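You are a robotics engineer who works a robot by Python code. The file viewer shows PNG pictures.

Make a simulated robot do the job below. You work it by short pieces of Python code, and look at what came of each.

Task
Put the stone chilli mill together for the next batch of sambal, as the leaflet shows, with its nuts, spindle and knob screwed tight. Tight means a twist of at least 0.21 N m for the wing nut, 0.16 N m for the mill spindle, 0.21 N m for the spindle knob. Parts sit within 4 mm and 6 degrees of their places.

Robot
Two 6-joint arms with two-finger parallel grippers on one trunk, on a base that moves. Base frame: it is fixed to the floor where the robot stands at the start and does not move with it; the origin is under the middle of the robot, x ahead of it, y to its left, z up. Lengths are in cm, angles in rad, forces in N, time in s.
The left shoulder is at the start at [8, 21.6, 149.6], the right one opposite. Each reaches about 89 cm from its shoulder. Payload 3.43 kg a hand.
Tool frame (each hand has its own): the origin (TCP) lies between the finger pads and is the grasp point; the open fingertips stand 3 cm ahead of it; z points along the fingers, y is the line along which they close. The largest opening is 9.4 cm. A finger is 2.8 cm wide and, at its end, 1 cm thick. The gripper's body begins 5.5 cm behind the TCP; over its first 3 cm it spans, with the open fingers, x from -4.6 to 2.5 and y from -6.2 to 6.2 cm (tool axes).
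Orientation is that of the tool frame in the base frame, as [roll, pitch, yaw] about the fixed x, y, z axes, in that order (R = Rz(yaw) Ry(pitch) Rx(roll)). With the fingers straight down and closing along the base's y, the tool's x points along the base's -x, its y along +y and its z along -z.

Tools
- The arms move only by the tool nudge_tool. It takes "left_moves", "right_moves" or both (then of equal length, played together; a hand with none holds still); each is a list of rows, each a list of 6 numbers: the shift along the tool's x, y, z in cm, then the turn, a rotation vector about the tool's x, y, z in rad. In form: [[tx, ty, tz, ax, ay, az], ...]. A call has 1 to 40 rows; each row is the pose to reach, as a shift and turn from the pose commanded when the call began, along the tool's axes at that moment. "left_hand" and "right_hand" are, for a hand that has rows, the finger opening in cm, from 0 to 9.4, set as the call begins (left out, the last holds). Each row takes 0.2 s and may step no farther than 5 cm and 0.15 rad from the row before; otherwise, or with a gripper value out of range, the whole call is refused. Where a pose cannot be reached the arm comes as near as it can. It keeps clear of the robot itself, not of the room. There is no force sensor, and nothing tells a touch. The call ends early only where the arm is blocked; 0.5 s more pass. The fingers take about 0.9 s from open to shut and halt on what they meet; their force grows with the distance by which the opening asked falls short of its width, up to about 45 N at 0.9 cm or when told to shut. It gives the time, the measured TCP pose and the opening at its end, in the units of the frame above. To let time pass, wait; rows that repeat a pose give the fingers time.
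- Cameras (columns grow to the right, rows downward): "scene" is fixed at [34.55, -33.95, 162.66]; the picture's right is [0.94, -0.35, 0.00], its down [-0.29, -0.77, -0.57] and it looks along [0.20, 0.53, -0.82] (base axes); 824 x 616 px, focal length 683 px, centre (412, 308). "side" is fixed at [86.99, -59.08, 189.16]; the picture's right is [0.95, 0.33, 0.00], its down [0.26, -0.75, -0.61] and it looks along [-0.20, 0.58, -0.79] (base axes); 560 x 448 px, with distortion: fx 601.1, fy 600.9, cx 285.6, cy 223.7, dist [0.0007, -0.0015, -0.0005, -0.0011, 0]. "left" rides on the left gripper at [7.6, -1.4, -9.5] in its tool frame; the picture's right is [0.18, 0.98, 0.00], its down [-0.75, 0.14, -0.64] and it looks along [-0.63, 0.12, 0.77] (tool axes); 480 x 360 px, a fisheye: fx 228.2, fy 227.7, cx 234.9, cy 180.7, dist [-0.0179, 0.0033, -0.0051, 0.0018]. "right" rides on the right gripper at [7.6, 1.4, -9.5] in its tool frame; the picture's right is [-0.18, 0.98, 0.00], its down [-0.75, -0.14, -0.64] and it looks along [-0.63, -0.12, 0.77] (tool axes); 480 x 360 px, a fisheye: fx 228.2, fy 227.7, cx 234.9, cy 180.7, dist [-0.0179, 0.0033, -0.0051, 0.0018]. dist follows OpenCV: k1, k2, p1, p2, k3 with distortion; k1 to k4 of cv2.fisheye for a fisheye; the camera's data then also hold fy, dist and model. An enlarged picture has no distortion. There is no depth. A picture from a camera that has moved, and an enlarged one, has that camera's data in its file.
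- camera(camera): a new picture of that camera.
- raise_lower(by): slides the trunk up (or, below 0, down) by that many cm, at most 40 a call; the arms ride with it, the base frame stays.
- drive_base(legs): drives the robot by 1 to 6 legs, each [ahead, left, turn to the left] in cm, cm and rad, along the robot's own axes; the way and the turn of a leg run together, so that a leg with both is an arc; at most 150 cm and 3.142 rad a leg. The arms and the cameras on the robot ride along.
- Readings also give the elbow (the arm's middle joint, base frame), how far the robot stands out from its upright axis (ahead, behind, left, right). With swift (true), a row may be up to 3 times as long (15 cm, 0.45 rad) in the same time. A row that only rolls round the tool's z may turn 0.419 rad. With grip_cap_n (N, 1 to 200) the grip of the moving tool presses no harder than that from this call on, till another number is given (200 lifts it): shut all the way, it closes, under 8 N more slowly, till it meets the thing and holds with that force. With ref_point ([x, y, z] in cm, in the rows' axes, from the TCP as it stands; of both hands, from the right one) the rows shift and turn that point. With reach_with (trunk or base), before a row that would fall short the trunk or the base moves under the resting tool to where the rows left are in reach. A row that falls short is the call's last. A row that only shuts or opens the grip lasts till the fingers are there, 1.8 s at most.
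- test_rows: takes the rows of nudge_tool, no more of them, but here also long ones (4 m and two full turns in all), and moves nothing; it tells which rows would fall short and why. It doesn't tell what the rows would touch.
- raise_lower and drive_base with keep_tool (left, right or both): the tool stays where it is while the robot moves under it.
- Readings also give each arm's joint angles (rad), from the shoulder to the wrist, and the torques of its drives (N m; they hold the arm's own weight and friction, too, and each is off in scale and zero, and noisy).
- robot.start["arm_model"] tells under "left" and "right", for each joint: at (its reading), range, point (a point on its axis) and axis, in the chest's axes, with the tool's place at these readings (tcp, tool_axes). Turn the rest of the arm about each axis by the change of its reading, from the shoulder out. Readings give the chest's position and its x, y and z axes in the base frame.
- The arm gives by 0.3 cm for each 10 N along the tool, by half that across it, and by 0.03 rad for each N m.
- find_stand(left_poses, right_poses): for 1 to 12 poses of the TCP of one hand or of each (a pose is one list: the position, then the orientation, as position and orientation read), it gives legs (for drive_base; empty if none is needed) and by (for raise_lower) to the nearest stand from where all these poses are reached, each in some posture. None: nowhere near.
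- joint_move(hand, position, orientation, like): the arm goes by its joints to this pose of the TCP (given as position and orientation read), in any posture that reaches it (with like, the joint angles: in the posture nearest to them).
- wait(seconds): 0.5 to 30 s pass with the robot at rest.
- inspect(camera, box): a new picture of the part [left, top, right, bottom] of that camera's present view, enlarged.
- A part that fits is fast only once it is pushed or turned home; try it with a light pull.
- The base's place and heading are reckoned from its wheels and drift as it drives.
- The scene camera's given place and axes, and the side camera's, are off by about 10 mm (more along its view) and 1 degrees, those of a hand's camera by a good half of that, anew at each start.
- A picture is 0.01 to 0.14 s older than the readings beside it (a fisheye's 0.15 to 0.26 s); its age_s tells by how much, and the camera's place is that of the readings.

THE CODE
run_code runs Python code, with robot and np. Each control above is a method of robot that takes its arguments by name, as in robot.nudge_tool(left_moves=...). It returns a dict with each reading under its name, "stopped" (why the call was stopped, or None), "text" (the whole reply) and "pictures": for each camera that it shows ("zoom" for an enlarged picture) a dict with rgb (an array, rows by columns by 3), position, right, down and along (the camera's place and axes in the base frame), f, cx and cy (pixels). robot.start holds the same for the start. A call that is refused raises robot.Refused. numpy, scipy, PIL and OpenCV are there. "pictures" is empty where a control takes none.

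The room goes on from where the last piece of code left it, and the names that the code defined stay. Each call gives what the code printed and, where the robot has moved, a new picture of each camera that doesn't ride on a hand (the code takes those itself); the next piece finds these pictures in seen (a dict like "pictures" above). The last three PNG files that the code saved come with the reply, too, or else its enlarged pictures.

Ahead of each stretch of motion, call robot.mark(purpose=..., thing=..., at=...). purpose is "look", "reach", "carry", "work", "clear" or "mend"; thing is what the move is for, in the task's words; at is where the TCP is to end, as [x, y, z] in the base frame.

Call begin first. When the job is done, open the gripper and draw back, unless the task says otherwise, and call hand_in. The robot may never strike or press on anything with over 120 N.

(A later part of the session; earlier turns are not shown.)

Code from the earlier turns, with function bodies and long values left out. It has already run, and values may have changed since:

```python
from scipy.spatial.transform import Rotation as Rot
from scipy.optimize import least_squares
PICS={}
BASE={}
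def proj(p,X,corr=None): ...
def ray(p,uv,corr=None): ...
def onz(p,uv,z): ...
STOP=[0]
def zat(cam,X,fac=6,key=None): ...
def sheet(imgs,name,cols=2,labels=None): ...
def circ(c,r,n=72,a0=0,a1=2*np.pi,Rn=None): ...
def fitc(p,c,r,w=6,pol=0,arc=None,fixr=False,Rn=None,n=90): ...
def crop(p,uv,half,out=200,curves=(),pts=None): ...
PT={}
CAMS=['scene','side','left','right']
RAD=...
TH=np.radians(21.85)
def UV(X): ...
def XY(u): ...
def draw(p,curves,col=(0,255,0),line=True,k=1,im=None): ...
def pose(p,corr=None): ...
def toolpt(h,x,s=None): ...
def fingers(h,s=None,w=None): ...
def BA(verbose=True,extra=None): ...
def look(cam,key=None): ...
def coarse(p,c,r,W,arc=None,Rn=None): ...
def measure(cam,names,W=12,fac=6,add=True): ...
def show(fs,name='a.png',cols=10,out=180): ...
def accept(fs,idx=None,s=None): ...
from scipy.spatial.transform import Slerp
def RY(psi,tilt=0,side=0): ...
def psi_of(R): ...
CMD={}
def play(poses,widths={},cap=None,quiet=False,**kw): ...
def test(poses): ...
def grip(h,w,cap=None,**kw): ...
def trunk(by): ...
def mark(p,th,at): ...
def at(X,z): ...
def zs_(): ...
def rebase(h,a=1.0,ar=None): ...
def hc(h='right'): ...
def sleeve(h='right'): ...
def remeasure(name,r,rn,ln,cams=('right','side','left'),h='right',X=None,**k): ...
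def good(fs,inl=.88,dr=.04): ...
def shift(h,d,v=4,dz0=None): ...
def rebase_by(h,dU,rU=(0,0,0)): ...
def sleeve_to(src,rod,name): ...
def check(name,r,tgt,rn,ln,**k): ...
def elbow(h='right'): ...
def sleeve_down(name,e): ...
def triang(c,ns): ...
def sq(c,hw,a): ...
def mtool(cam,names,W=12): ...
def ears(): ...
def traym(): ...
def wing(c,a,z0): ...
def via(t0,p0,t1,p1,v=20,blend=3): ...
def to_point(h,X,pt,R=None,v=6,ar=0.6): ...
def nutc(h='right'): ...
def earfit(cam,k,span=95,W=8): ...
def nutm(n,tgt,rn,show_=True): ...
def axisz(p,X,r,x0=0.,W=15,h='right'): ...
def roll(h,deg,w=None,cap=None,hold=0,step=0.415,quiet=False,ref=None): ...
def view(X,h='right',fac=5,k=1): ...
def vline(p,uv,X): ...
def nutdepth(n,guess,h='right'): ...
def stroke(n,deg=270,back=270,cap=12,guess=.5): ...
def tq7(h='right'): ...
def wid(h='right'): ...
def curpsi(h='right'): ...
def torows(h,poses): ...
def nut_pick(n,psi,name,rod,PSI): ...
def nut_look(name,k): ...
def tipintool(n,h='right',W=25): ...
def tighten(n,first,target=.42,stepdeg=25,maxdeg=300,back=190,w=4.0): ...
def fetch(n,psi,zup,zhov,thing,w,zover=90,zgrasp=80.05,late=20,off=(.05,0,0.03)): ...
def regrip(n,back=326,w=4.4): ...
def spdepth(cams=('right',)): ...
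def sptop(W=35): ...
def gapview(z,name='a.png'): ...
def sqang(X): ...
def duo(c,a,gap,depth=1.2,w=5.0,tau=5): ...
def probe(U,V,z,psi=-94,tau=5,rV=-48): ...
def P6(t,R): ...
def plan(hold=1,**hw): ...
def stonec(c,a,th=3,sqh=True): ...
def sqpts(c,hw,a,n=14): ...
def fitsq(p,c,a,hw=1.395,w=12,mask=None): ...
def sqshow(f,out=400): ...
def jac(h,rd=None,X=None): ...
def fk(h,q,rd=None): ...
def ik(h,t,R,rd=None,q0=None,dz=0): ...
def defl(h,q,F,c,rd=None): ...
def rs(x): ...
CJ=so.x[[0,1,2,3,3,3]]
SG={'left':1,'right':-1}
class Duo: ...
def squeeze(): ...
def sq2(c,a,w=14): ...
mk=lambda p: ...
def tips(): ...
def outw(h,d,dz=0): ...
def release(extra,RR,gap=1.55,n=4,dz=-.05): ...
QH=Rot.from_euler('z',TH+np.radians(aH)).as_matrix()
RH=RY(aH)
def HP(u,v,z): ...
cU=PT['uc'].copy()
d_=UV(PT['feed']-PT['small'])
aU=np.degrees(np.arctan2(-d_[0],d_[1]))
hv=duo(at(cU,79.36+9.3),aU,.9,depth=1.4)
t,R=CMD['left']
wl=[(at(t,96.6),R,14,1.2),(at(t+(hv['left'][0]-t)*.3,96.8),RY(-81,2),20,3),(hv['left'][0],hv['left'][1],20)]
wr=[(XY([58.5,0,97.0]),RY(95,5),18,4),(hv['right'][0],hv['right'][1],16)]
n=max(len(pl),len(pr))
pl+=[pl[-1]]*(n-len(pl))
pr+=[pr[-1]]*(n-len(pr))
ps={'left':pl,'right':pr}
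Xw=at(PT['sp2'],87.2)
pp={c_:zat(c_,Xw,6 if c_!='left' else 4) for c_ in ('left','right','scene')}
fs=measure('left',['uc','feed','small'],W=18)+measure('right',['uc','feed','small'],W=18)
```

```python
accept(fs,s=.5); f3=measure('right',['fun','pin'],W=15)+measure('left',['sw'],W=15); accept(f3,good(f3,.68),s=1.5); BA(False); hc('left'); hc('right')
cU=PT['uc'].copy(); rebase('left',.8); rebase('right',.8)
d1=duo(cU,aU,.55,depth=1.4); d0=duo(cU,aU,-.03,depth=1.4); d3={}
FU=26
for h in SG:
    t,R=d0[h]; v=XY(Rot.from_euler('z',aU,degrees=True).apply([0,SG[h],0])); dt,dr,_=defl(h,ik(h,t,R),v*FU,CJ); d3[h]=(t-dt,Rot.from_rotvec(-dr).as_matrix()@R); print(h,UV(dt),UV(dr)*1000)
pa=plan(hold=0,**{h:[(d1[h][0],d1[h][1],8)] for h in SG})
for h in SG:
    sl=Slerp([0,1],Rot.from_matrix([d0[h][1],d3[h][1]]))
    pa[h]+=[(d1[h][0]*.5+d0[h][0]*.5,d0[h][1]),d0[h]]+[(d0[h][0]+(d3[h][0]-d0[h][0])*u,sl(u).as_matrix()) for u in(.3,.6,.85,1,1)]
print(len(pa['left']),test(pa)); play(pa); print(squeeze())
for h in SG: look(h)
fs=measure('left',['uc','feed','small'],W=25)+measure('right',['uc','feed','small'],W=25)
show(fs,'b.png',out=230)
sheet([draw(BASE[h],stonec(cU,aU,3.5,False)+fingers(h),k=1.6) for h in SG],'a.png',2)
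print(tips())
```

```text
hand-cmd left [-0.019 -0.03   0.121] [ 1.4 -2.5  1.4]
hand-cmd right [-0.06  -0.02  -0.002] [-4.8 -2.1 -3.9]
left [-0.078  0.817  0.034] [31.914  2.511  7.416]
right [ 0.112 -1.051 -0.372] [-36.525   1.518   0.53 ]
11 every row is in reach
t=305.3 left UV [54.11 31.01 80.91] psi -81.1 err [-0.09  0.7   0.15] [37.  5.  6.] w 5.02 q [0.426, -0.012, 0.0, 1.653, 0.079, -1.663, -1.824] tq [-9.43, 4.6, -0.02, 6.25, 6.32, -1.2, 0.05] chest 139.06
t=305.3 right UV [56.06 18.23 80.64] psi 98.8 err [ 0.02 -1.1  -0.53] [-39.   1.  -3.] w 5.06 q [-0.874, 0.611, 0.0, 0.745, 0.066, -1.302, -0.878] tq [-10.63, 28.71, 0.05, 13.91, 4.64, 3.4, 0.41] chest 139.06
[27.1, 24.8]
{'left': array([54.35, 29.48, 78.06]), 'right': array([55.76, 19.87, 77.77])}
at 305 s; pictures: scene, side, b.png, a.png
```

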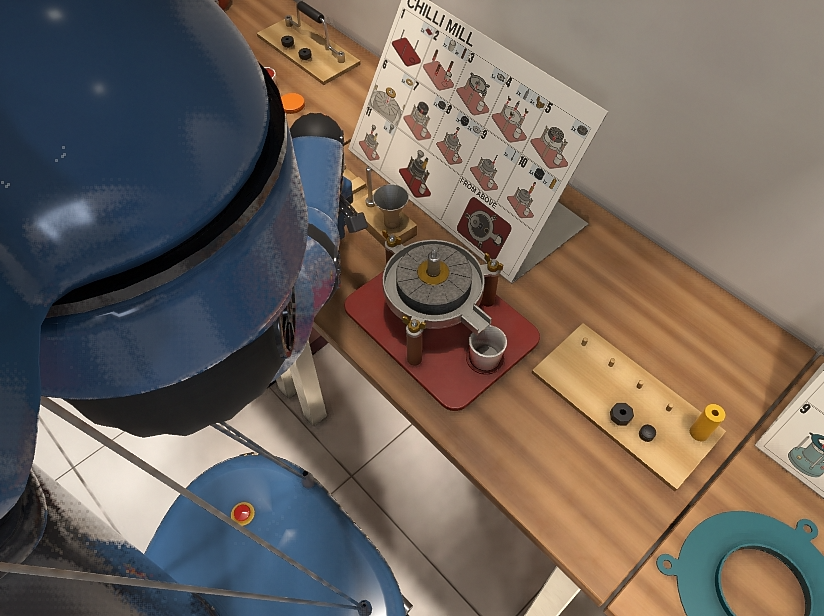

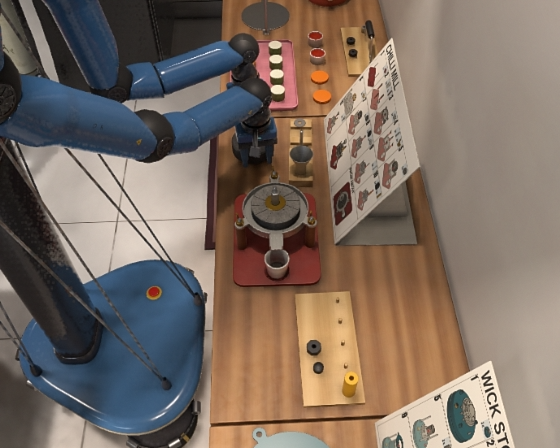

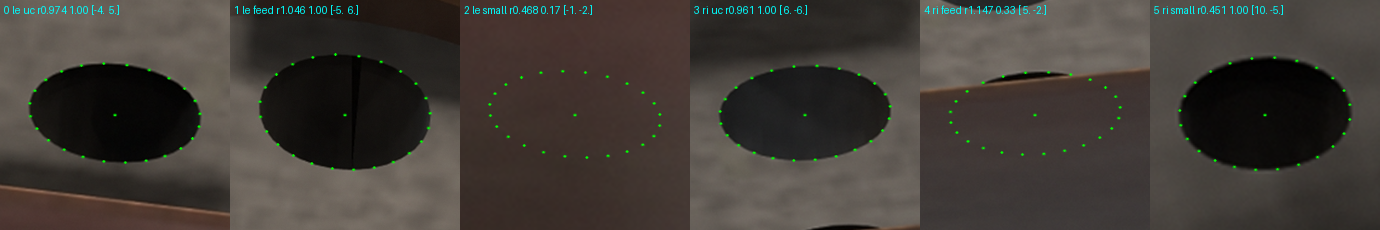

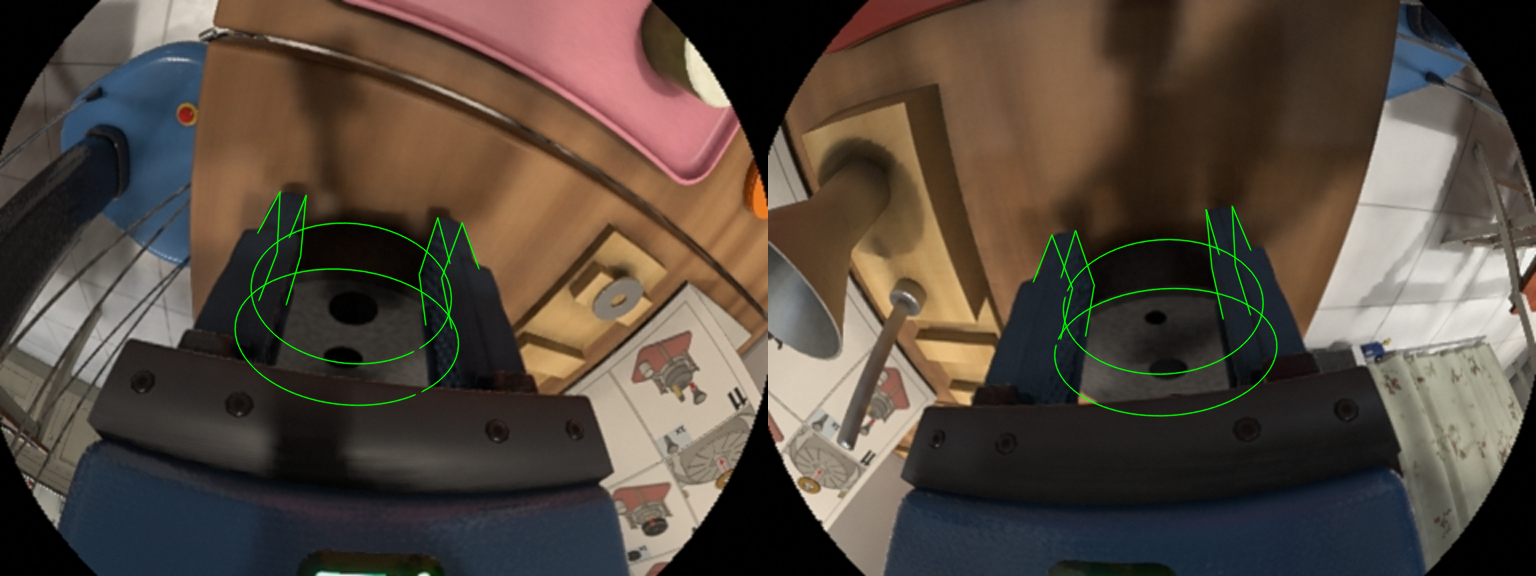

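```python
QU=Rot.from_euler('z',TH+np.radians(aU)).as_matrix()
UM={n:(QU.T@(PT[n]-cU),RAD[n]) for n in('uc','feed','small')}; UM['rim']=(np.zeros(3),5.2); UM['rim2']=(np.array([0,0,-.3]),5.5); UM['bot']=(np.array([0,0,-3.2]),5.5)
def uedges(h,c,Q,W=20):
    if BASE[h].get('stop')!=STOP[0]: look(h)
    out=[]; c=np.array(c,float)
    for n in('uc','feed' if h=='left' else 'small'):
        X=c+Q@UM[n][0]; p=zat(h,X,6); f=fitc(p,coarse(p,X,UM[n][1],W),UM[n][1],w=3); f['n']=n; out.append(f)
    c=c+(out[1]['c']-X); X=c+Q@[0,SG[h]*5.4,-1]; p=zat(h,X,3.2); a=np.arctan2(Q[1,1]*SG[h],Q[0,1]*SG[h]); arc=(a-.38,a+.38)
    for n in('rim','rim2'):
        f=fitc(p,c+Q@UM[n][0],UM[n][1],w=2.5,arc=arc,fixr=True,n=50)
        if f: f['n']=n; out.append(f)
    return out
def upose(fs,c,Q,use=('uc','feed','small','rim','rim2')):
    fs=[f for f in fs if f['n'] in use]; rays=[ray(f['p'],f['E']) for f in fs]
    def rs(x):
        Qn=Rot.from_rotvec(x[3:]).as_matrix()@Q; o=[]
        for f,(t,d) in zip(fs,rays):
            m,r=UM[f['n']]; t_=Qn.T@(t-c-x[:3])-m; d_=d@Qn; P=t_+d_*(-t_[2]/d_[:,2])[:,None]; o.append((np.hypot(P[:,0],P[:,1])-r)/.01)
        return np.concatenate(o)
    so=least_squares(rs,np.zeros(6),loss='cauchy',x_scale=[.1]*3+[.01]*3)
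    return c+so.x[:3],Rot.from_rotvec(so.x[3:]).as_matrix()@Q,np.median(np.abs(so.fun))
def ustate(c,Q,showit=True):
    E={h:uedges(h,c,Q) for h in SG}; o={}
    for k,fs_ in list(E.items())+[('both',E['left']+E['right'])]:
        cc,QQ,e=upose(fs_,np.array(c),Q); o[k]=(cc,QQ); print(k,UV(cc).round(3),'normal UV mrad',(UV(QQ[:,2])[:2]*1000).round(0),'a %.2f'%np.degrees(np.arctan2(QQ[1,0],QQ[0,0])-TH),'e %.2f'%e)
    if showit: show(E['left']+E['right'],'b.png',out=230)
    return o
oref=ustate(cU,QU); SREF=STOP[0]
mark('carry','upper stone',at(PT['sp2'],92.1)+XY([0,6.4,0]))
DU=Duo(cU,aU,FU,0)
trunk(10.5); print(squeeze()); DU.c=DU.c+[0,0,10.5]; DU.W=8.2
o1=ustate(DU.c-[0,0,.15],QU); print(tips())
```

```text
left [55.105 24.606 79.377] normal UV mrad [-1. -2.] a 9.00 e 0.33
right [55.047 24.724 79.256] normal UV mrad [-2.  5.] a 8.68 e 0.37
both [55.074 24.538 79.381] normal UV mrad [ 0. 15.] a 8.32 e 1.11
t=307.2 left UV [54.05 31.09 91.14] psi -81.1 err [-0.14  0.78 -0.12] [38.  6.  6.] w 5.02 q [0.424, -0.016, 0.0, 1.66, 0.077, -1.665, -1.822] tq [-8.66, 6.34, -0.32, 8.52, 6.28, -1.43, 0.04] chest 149.21
t=307.2 right UV [56.13 18.14 91.05] psi 98.8 err [ 0.08 -1.19 -0.62] [-41.   2.  -3.] w 5.02 q [-0.874, 0.607, 0.0, 0.756, 0.065, -1.311, -0.874] tq [-10.46, 30.42, -0.09, 14.8, 4.45, 3.37, 0.08] chest 149.21
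[27.2, 24.1]
left [55.001 24.578 89.633] normal UV mrad [ 3. -4.] a 8.95 e 0.32
right [55.16  24.644 89.632] normal UV mrad [-1.  3.] a 8.83 e 0.36
both [55.156 24.585 89.67 ] normal UV mrad [-5.  6.] a 8.93 e 1.12
{'left': array([54.24, 29.44, 88.33]), 'right': array([55.88, 19.8 , 88.13])}
at 307 s; pictures: scene, side, b.png
```

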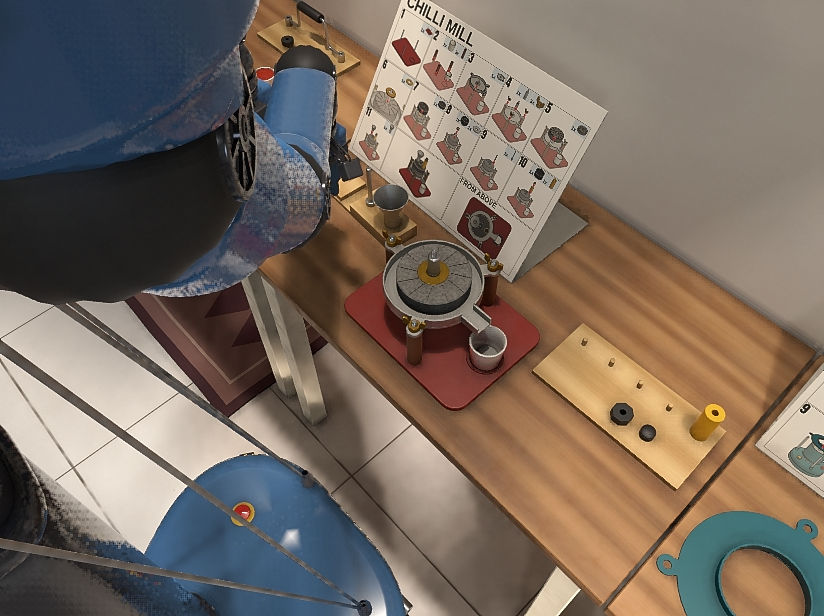

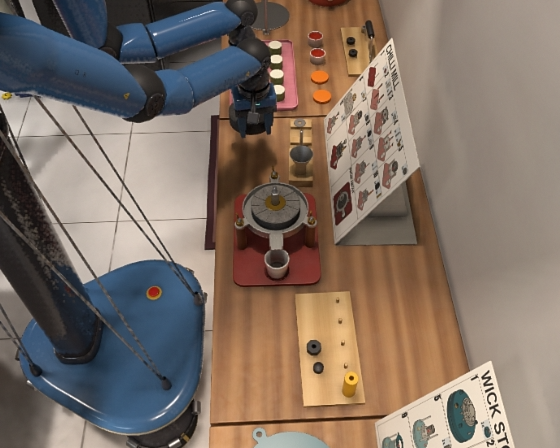

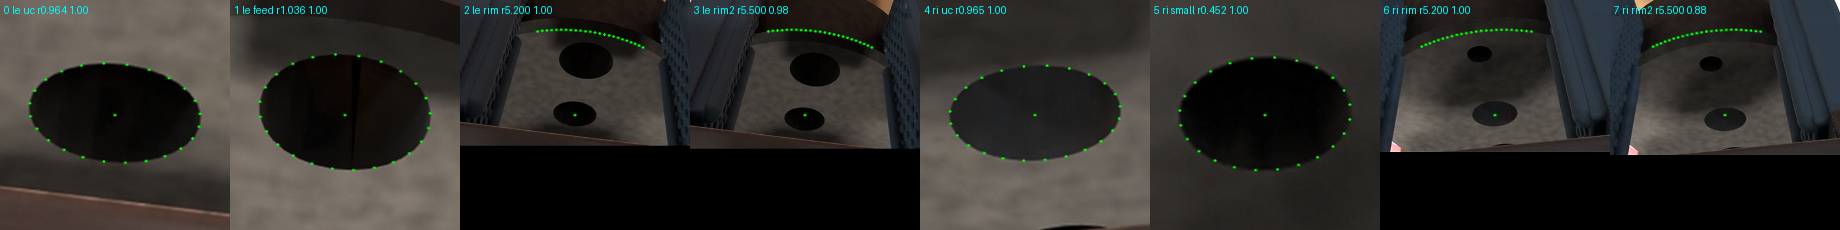

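```python
tg=at(PT['sp2'],96.9)+XY([.06,.03,0])
m1=at(DU.c+(tg-DU.c)*.42,96.9)
wps=[(m1,5,11,6),(tg,-.4,11,.7),(at(tg,94.95),-.4,4)]
pa,ps=DU.go(wps,dry=True)
for (c,a),l,r in list(zip(pa,ps['left'],ps['right'])): print(UV(c).round(2),round(a,1),UV(l[0]-c).round(2),UV(r[0]-c).round(2))
```

```text
18 every row is in reach
[55.27 23.99 90.29] 8.8 [-0.86  5.61  1.45] [ 0.91 -5.31  1.85]
[55.59 22.24 91.35] 8.2 [-0.8   5.63  1.46] [ 0.83 -5.35  1.83]
[55.93 20.44 92.44] 7.5 [-0.73  5.65  1.48] [ 0.76 -5.38  1.81]
[56.26 18.64 93.53] 6.9 [-0.67  5.67  1.49] [ 0.69 -5.42  1.79]
[56.6  16.81 94.58] 6.3 [-0.6   5.68  1.51] [ 0.63 -5.45  1.77]
[56.95 14.9  95.45] 5.7 [-0.54  5.69  1.52] [ 0.57 -5.48  1.75]
[57.32 12.91 96.12] 5.1 [-0.47  5.7   1.53] [ 0.51 -5.5   1.73]
[57.7  10.87 96.59] 4.3 [-0.39  5.7   1.54] [ 0.44 -5.53  1.72]
[58.08  8.79 96.84] 3.6 [-0.32  5.7   1.56] [ 0.37 -5.55  1.7 ]
[58.47  6.69 96.9 ] 2.9 [-0.24  5.69  1.57] [ 0.31 -5.56  1.69]
[58.86  4.6  96.9 ] 2.1 [-0.17  5.68  1.58] [ 0.24 -5.58  1.68]
[59.25  2.5  96.9 ] 1.4 [-0.1   5.67  1.59] [ 0.18 -5.59  1.66]
[59.64  0.41 96.9 ] 0.7 [-0.03  5.66  1.61] [ 0.11 -5.61  1.65]
[60.02 -1.69 96.9 ] 0.0 [0.04 5.64 1.62] [ 0.05 -5.62  1.64]
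[60.26 -2.97 96.33] -0.4 [0.08 5.62 1.63] [ 0.01 -5.62  1.63]
[60.26 -2.98 95.55] -0.4 [0.08 5.62 1.63] [ 0.01 -5.61  1.64]
[60.26 -2.98 94.95] -0.4 [0.09 5.61 1.64] [ 0.01 -5.6   1.64]
[60.26 -2.98 94.95] -0.4 [0.09 5.61 1.64] [ 0.01 -5.6   1.64]
at 307 s; pictures: scene, side
```

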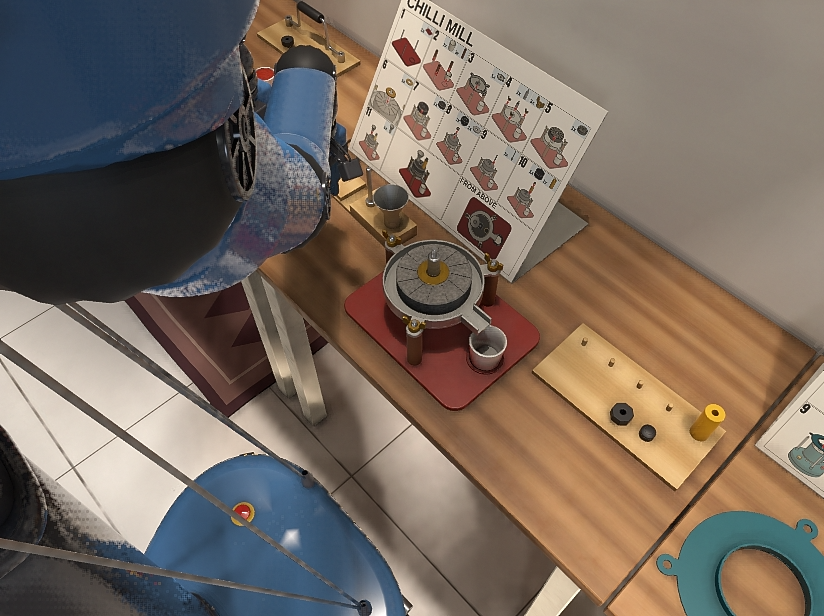

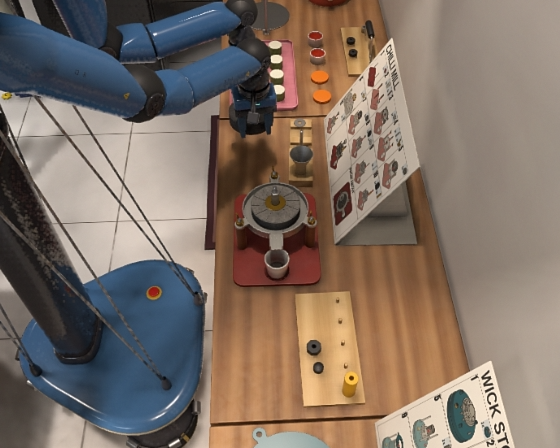

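```python
tg=at(tg,97.0); dirn=(tg-at(DU.c,97))/np.linalg.norm(tg-at(DU.c,97))
DU.go([(at(m1,97),5,11,6),(tg-dirn*1.6,.1,11,.3),(tg,-.4,4,.4),(at(tg,94.95),-.4,4)])
for c_ in CAMS: look(c_)
fs=measure('left',['rodL'],W=25)+measure('right',['rodF','rodN','cup2'],W=20)
show(fs,'a.png',out=230); accept(fs,good(fs,.75),s=.7); BA(False)
o2=ustate(DU.c-[0,0,.1],DU.Q(DU.a)); print(UV(PT['sp2']),tips())
```

```text
t=311.4 left UV [60.3   3.47 96.24] psi -90.1 err [-0.05  0.83 -0.35] [44.  9. 15.] w 5.04 q [-0.326, 0.148, 0.0, 1.621, 0.073, -1.747, -1.223] tq [-12.07, 18.65, -0.5, 11.99, 6.72, 2.66, -0.22] chest 149.41
t=311.4 right UV [60.17 -9.49 96.3 ] psi 90.0 err [-0.1  -0.9  -0.29] [-39.   4.  -4.] w 5.07 q [-0.344, 0.157, 0.0, 1.613, 0.079, -1.738, -1.222] tq [-11.73, 18.67, -0.41, 10.99, 6.0, 2.06, 0.01] chest 149.41
squeeze [30.1, 27.2]
left [60.306 -3.062 94.751] normal UV mrad [-8.  7.] a 0.01 e 0.35
right [60.288 -2.925 94.75 ] normal UV mrad [-10.  16.] a -0.02 e 0.49
both [60.292 -2.945 94.835] normal UV mrad [-5. -1.] a -0.11 e 0.89
[60.203 -3.01  92.285] {'left': array([60.33,  1.81, 93.41]), 'right': array([60.27, -7.82, 93.36])}
at 311 s; pictures: scene, side, a.png, b.png
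```

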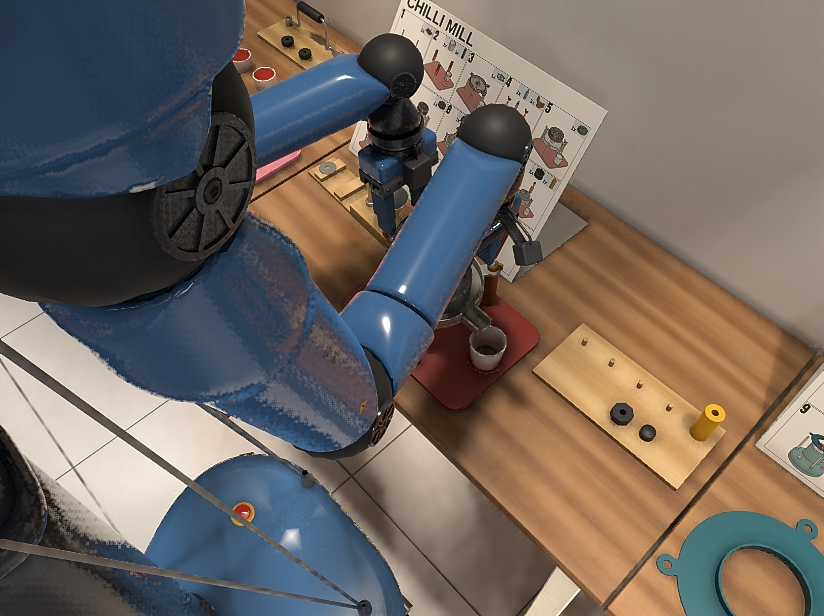

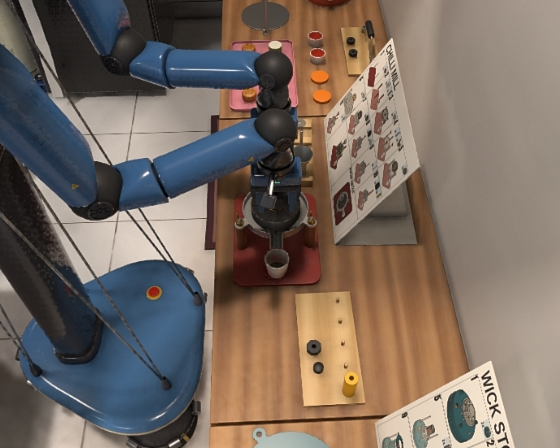

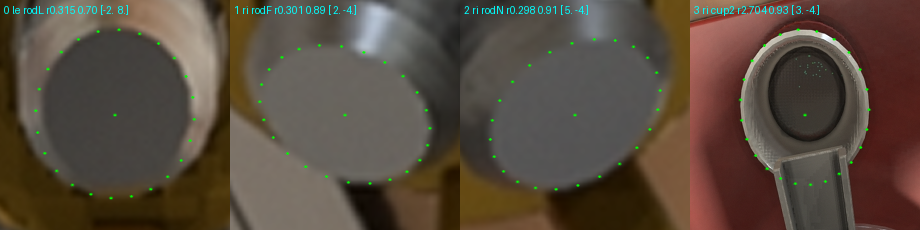

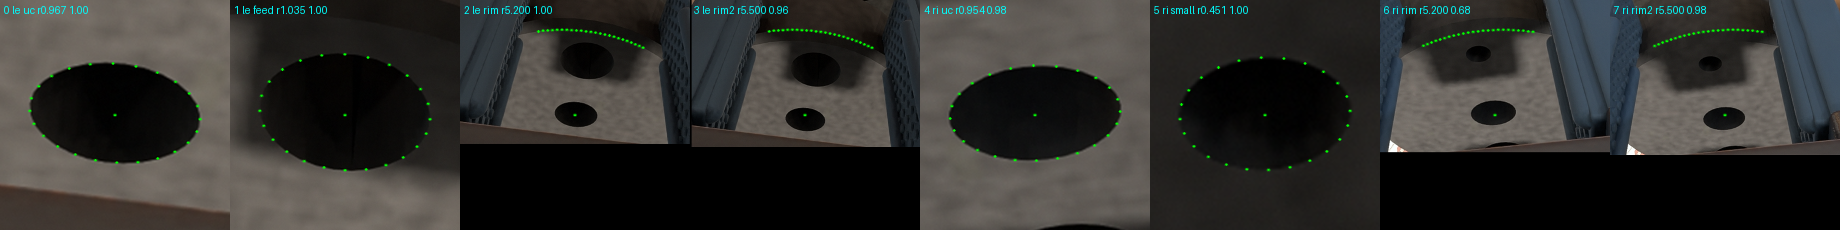

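```python
c0=DU.c.copy(); e=XY([-.11,-.01,0])
DU.go([(c0+e+[0,0,-.2],-.7,1.5,.1),(c0+e+[0,0,-1.45],-.8,2.5)],adj={'left':np.array([0,0,.04]),'right':np.array([0,0,-.02])})
for c_ in SG: look(c_)
fs=measure('left',['rodL'],W=25)+measure('right',['rodF','rodN','cup2'],W=20)
accept(fs,good(fs,.7),s=.7); BA(False)
o2=ustate(DU.c-[0,0,.2],DU.Q(DU.a)); print(UV(PT['sp2']),tips())
sheet([zat(h,DU.c,4) for h in SG],'a.png',2)
```

```text
t=313.0 left UV [60.23  3.59 94.86] psi -90.4 err [-0.05  0.98 -0.32] [41.  9. 16.] w 5.04 q [-0.325, 0.145, 0.0, 1.583, 0.077, -1.703, -1.234] tq [-10.95, 16.55, -0.19, 11.29, 6.41, 2.25, -0.22] chest 149.41
t=313.0 right UV [60.17 -9.39 94.66] psi 89.5 err [ 0.03 -0.81 -0.47] [-38.   7.  -4.] w 5.07 q [-0.344, 0.15, 0.0, 1.569, 0.077, -1.691, -1.218] tq [-10.33, 19.18, 0.13, 11.12, 5.57, 2.13, 0.1] chest 149.41
squeeze [28.2, 25.6]
left [60.249 -2.975 93.191] normal UV mrad [-9. -4.] a -0.26 e 0.37
right [60.174 -2.916 93.149] normal UV mrad [-9. 10.] a -0.41 e 0.47
both [60.208 -2.946 93.223] normal UV mrad [-5. -2.] a -0.93 e 0.93
[60.203 -3.01  92.285] {'left': array([60.29,  1.92, 91.91]), 'right': array([60.12, -7.8 , 91.73])}
at 313 s; pictures: scene, side, b.png, a.png
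```

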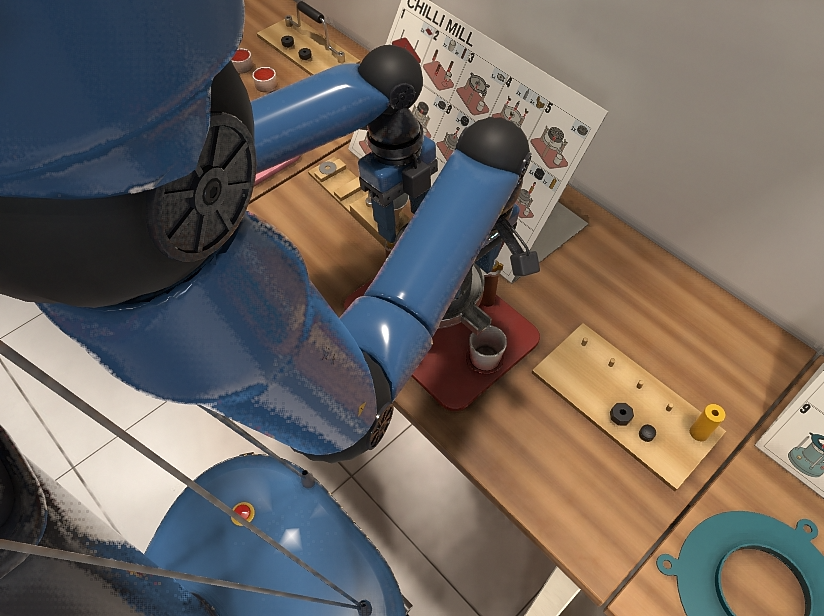

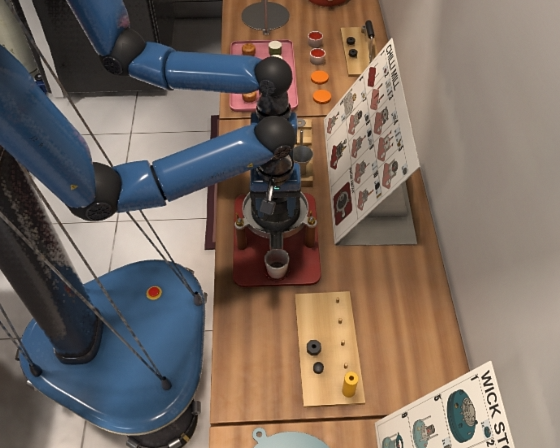

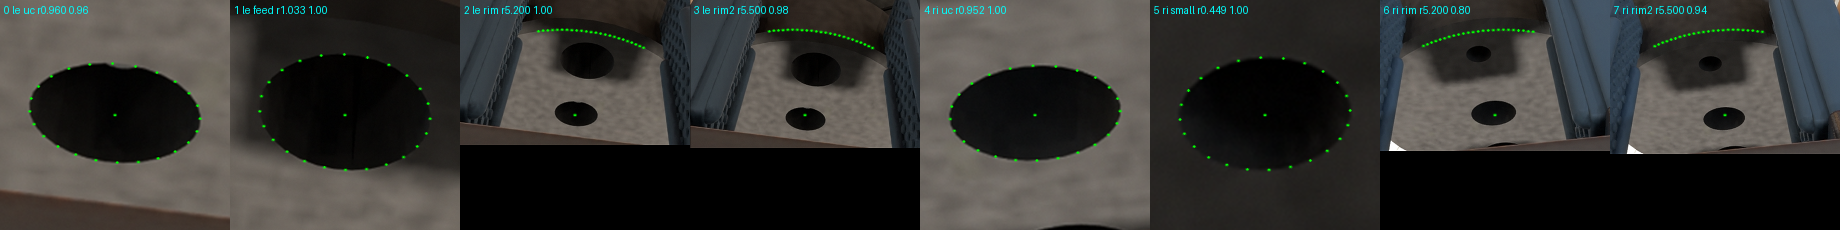

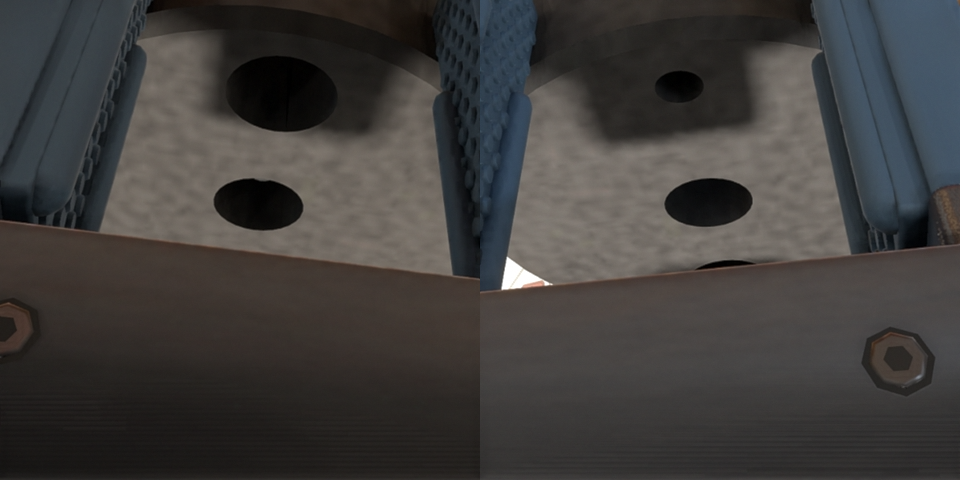

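```python
DU.go([(DU.c+XY([0,-.05,-2.75]),-.8,3)])
for c_ in CAMS: look(c_)
fs=measure('left',['rodL'],W=25)+measure('right',['rodF','rodN','cup2'],W=20)
accept(fs,good(fs,.7),s=.7); BA(False)
o2=ustate(at(PT['sp2'],90.6),DU.Q(-.5)); print(UV(PT['sp2']),tips())
sheet([zat(h,DU.c,4) for h in SG],'a.png',2)
```

```text
t=314.2 left UV [60.36  3.37 92.05] psi -90.4 err [ 0.06  0.83 -0.4 ] [41.  9. 13.] w 5.05 q [-0.326, 0.147, 0.0, 1.497, 0.077, -1.62, -1.239] tq [-10.67, 17.51, -0.29, 10.58, 6.52, 2.65, -0.14] chest 149.42
t=314.2 right UV [60.14 -9.68 92.05] psi 89.5 err [-0.02 -1.06 -0.34] [-42.   8.  -1.] w 5.07 q [-0.342, 0.152, 0.0, 1.485, 0.077, -1.611, -1.227] tq [-10.45, 18.69, 0.42, 11.03, 5.81, 1.98, 0.02] chest 149.42
squeeze [29.2, 26.3]
left [60.24  -3.167 90.567] normal UV mrad [-9. -8.] a -0.31 e 0.39
right [60.227 -3.054 90.702] normal UV mrad [-9.  0.] a -0.26 e 0.53
both [60.227 -3.064 90.711] normal UV mrad [-7. -0.] a -0.29 e 0.88
[60.204 -3.011 92.283] {'left': array([60.28,  1.72, 89.29]), 'right': array([60.18, -7.96, 89.27])}
at 314 s; pictures: scene, side, b.png, a.png
```

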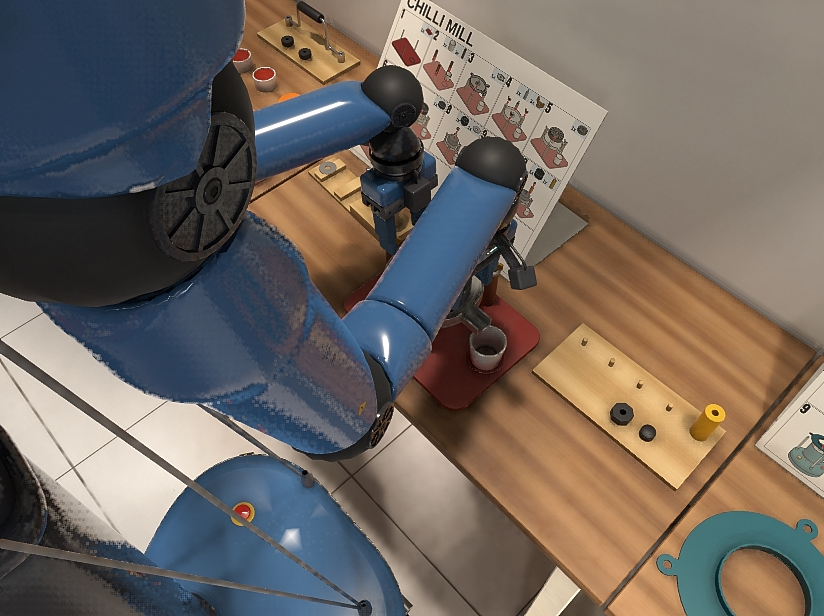

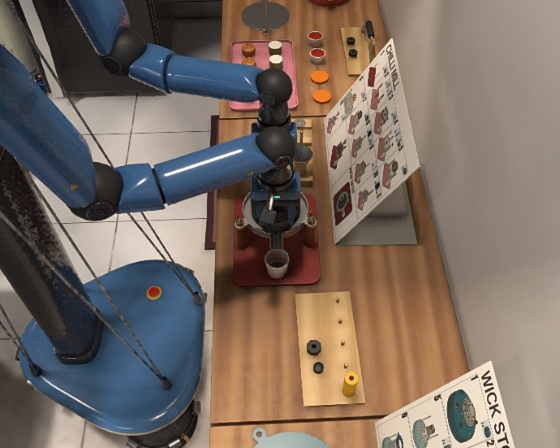

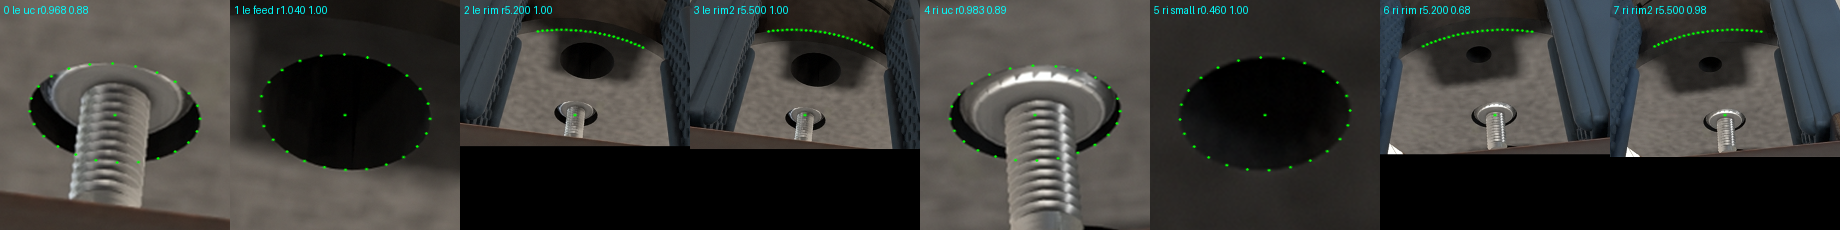

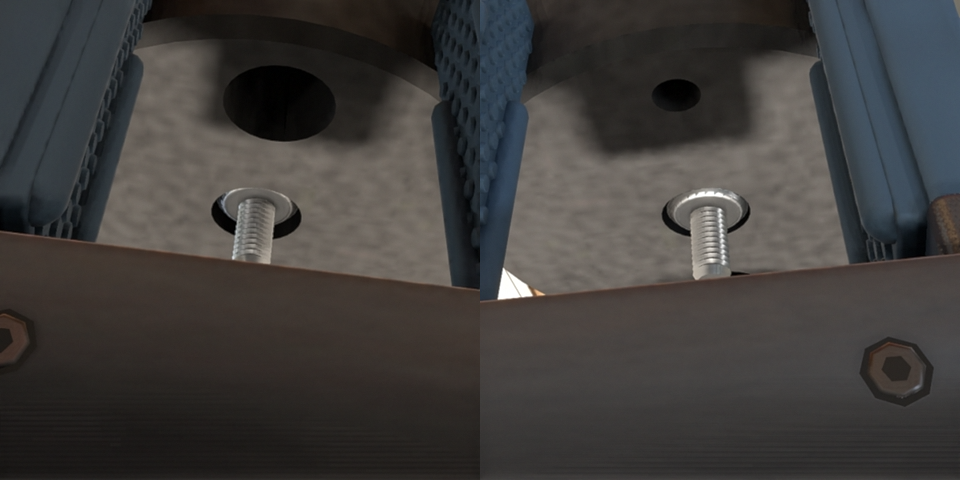

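```python
pK=zat('scene',PT['knob']+XY([0,-2,0]),6); pK2=zat('side',PT['knob']+XY([0,-2,0]),6); pS=zat('scene',PT['sw'],6)
ck=lambda p,X,half,out=600:crop(p,proj(p,X)[0],half,out)
cand=[p for p in PICS.values() if p['cam']=='left' and 'stop' in p and p['f']>600 and np.all(np.abs(proj(p,PT['sw'])[0]-240)<200) and np.linalg.norm(pose(p)[1]-PT['sw'])<30 and (PT['sw']-pose(p)[1])@pose(p)[0][:,2]>0]
print([(p['key'],round(p['f']),p['stop'],UV(pose(p)[1]).round(0),proj(p,PT['sw'])[0].round(0)) for p in cand])
sheet([ck(pK,PT['knob']+XY([0,-2,0]),200),ck(pK2,PT['knob']+XY([0,-2,0]),130),ck(pS,PT['sw'],130)],'a.png',3)
```

```text
[('p100', 604, 3, array([49., 33., 94.]), array([157., 286.])), ('p109', 604, 3, array([49., 33., 94.]), array([157., 286.])), ('p796', 1090, 134, array([ 60.,  25., 101.]), array([207., 270.])), ('p815', 1206, 136, array([57., 25., 91.]), array([218., 236.])), ('p870', 886, 143, array([52., 40., 94.]), array([202., 259.]))]
at 314 s; pictures: a.png
```

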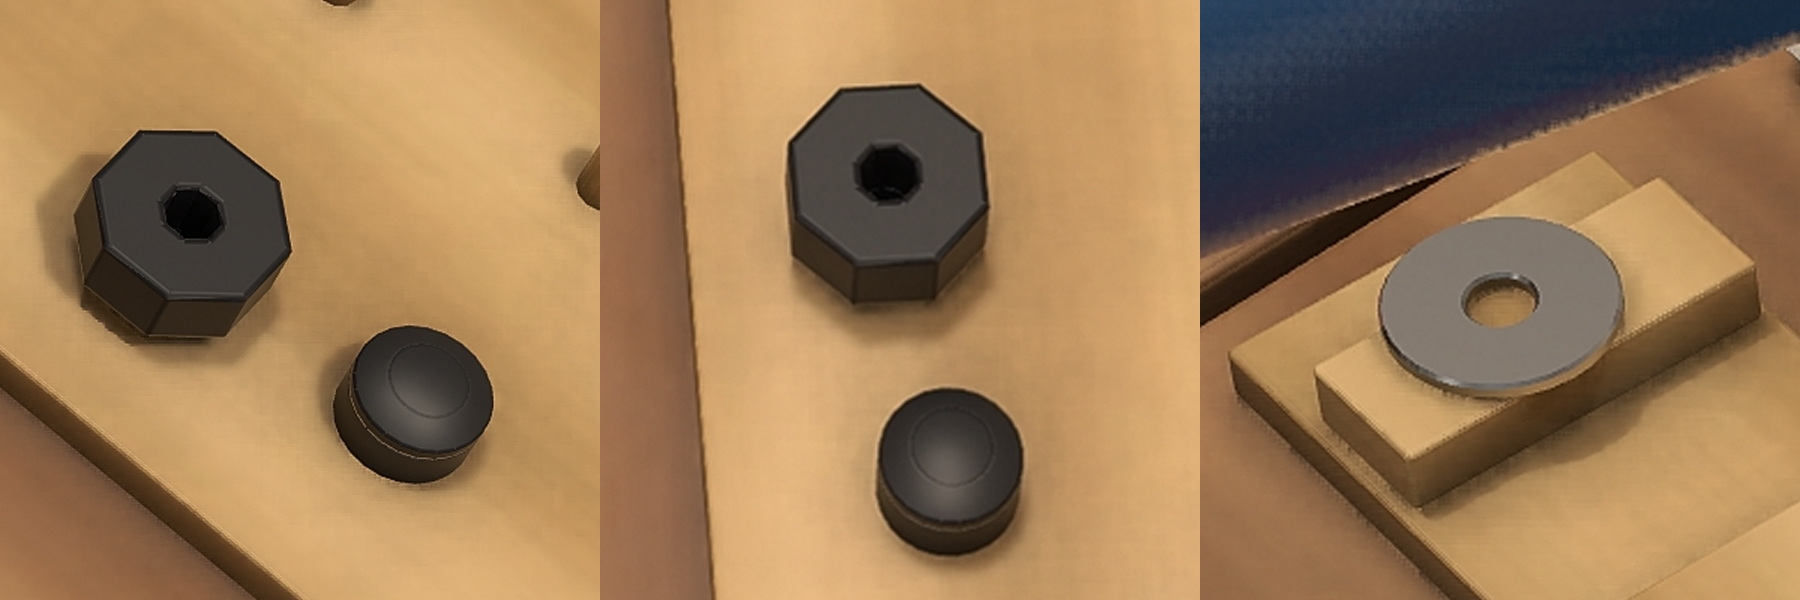

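```python
uv0=proj(pK,PT['knob']+XY([0,-2,0]))[0]
C8=np.array([(141,131),(216,131),(279,181),(290,250),(242,298),(165,296),(103,248),(93,180)])/1.5-200+uv0
P8=UV(onz(pK,C8,78.8)); cK=P8.mean(0); d8=P8-cK; print(cK,np.hypot(d8[:,0],d8[:,1]).round(2)); aK=np.degrees(np.angle(np.mean((d8[:,0]+1j*d8[:,1])**8*-1)))/8; print('flat normal angle',aK)
mark('clear','upper stone',outw('right',2.4,5))
pa=[(DU.c-[0,0,.22],DU.a)]; pre=DU.poses(pa); save=dict(CMD)
for h in SG: CMD[h]=pre[h][-1]
RK=RY(90+aK); hovK=at(PT['knob'],87.5); hovS=at(PT['sw']+QH@[0,-.2,0],87.0)
Rl=RY(-90.5,5); Rr_=RY(89.5,5)
ex=dict(left=[(outw('left',2.3,3.6),Rl,14,2),(XY([66,21,93]),RY(-25),20,4),(hovS,RH,16)],right=[(outw('right',2.4,3.6),Rr_,14,2),(XY([64.5,-24,93.5]),RK,20,4),(hovK,RK,16)])
try: ps=release(ex,{'left':Rl,'right':Rr_},gap=1.6,dz=0)
finally: CMD.update(save)
ps={h:pre[h]+ps[h] for h in SG}; print(len(ps['left']),test(ps))
for l,r in zip(ps['left'],ps['right']): print(UV(l[0]).round(1),round(psi_of(l[1])),UV(r[0]).round(1))
```

```text
[ 66.874 -33.9    78.8  ] [1.51 1.54 1.55 1.53 1.5  1.51 1.55 1.52]
flat normal angle 0.7205277572520237
22 every row is in reach
[60.3  2.5 92.2] -91 [60.2 -8.6 92.2]
[60.3  2.9 92.2] -91 [60.2 -8.9 92.2]
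[60.3  3.2 92.2] -91 [60.1 -9.3 92.2]
[60.3  3.6 92.2] -91 [60.1 -9.7 92.2]
[60.3  4.1 92.2] -90 [ 60.1 -10.2  92.2]
[60.3  4.3 93. ] -90 [ 60.1 -10.3  92.5]
[60.5  5.2 95.3] -90 [ 60.1 -10.5  93.5]
[60.9  6.4 95.5] -84 [ 60.2 -11.2  95.1]
[61.5  8.2 95.2] -77 [ 60.9 -13.3  95.4]
[62.2 10.  94.9] -69 [ 61.7 -15.6  95. ]
[62.8 11.9 94.6] -62 [ 62.4 -17.9  94.6]
[63.4 13.7 94.3] -54 [ 63.2 -20.2  94.2]
[64.1 15.6 94. ] -47 [ 63.9 -22.4  93.7]
[64.7 17.4 93.6] -40 [ 64.6 -24.5  92.9]
[65.3 19.1 93.2] -32 [ 65.1 -26.3  92.1]
[65.8 20.8 92.7] -25 [ 65.5 -28.   91.1]
[66.4 23.8 91.5] -19 [ 65.9 -29.7  90.1]
[66.9 26.4 90. ] -14 [ 66.3 -31.3  89.1]
[67.3 29.1 88.6] -9 [ 66.6 -32.8  88.2]
[67.6 31.2 87.4] -5 [ 66.8 -33.6  87.7]
[67.8 31.9 87. ] -3 [ 66.9 -33.9  87.5]
[67.8 31.9 87. ] -3 [ 66.9 -33.9  87.5]
at 314 s; pictures: scene, side
```

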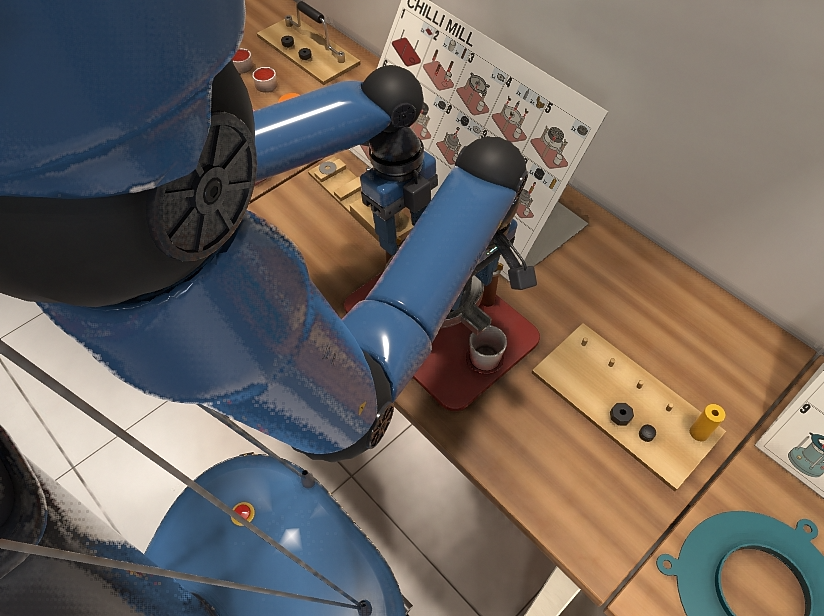

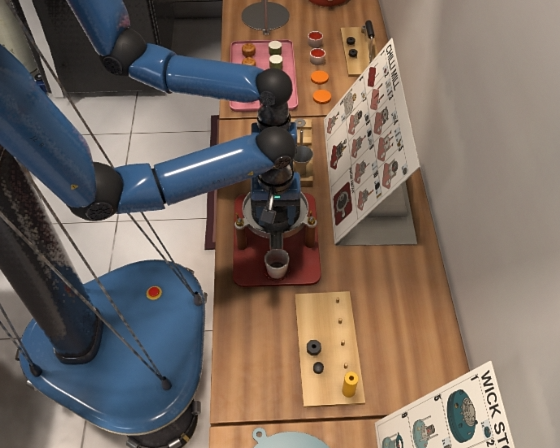

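```python
play({h:v[:5] for h,v in ps.items()})
mark('reach','steel washer',at(PT['sw'],80.3))
play({h:v[5:] for h,v in ps.items()},{'left':4.1,'right':4.3})
trunk(-4.6)
for c_ in CAMS: look(c_)
fs=measure('left',['sw'],W=20)+measure('right',['knob','yel'],W=20)
show(fs,'b.png',out=230)
pS=zat('left',PT['sw'],4); pK=zat('right',PT['knob']+XY([0,-1.5,0]),3); pM=zat('scene',at(PT['sp2'],88),6); pM2=zat('side',at(PT['sp2'],88),6)
sheet([draw(pS,fingers('left'),k=1.5),draw(pK,fingers('right'),k=1.5),pM,draw(pM2,[],k=1.4)],'a.png',2)
```

```text
t=315.7 left UV [60.33  4.19 92.18] psi -90.5 err [ 0.    0.05 -0.05] [ 4. -2. -0.] w 4.97 q [-0.307, 0.138, 0.0, 1.504, 0.08, -1.616, -1.255] tq [-0.08, 10.41, -0.04, 8.33, 0.11, 0.17, -0.07] chest 149.38
t=315.7 right UV [ 60.22 -10.11  92.21] psi 89.9 err [0.09 0.1  0.04] [ 5. -2.  6.] w 5.02 q [-0.323, 0.145, 0.0, 1.496, 0.087, -1.609, -1.251] tq [0.69, 11.29, 0.01, 7.63, 0.05, -0.07, 0.03] chest 149.38
t=319.4 left UV [67.86 31.85 87.06] psi -3.3 err [ 0.11 -0.09  0.06] [ 2. -2. -1.] w 4.06 q [0.293, 0.398, 0.0, 0.977, 0.0, -1.374, -0.337] tq [-0.17, 14.53, -0.48, 8.14, -0.02, -0.01, -0.08] chest 149.38
t=319.4 right UV [ 67.08 -33.82  87.41] psi 91.0 err [ 0.19  0.1  -0.09] [7. 3. 5.] w 4.31 q [0.192, 0.353, 0.0, 1.058, 0.007, -1.414, -1.791] tq [-0.15, 14.28, 0.01, 7.18, -0.07, -0.12, 0.09] chest 149.38
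t=320.6 left UV [67.84 31.81 82.44] psi -3.3 err [ 0.09 -0.13  0.04] [ 2. -2. -1.] w 4.06 q [0.291, 0.401, 0.0, 0.962, -0.002, -1.361, -0.337] tq [0.45, 15.72, 0.02, 7.48, 0.16, 0.19, -0.12] chest 145.06
t=320.6 right UV [ 66.96 -33.77  82.71] psi 91.0 err [ 0.06  0.14 -0.19] [7. 3. 5.] w 4.31 q [0.19, 0.354, 0.0, 1.045, 0.007, -1.403, -1.789] tq [0.12, 14.81, 0.0, 6.45, -0.1, -0.02, 0.04] chest 145.06
at 321 s; pictures: scene, side, b.png, a.png
```

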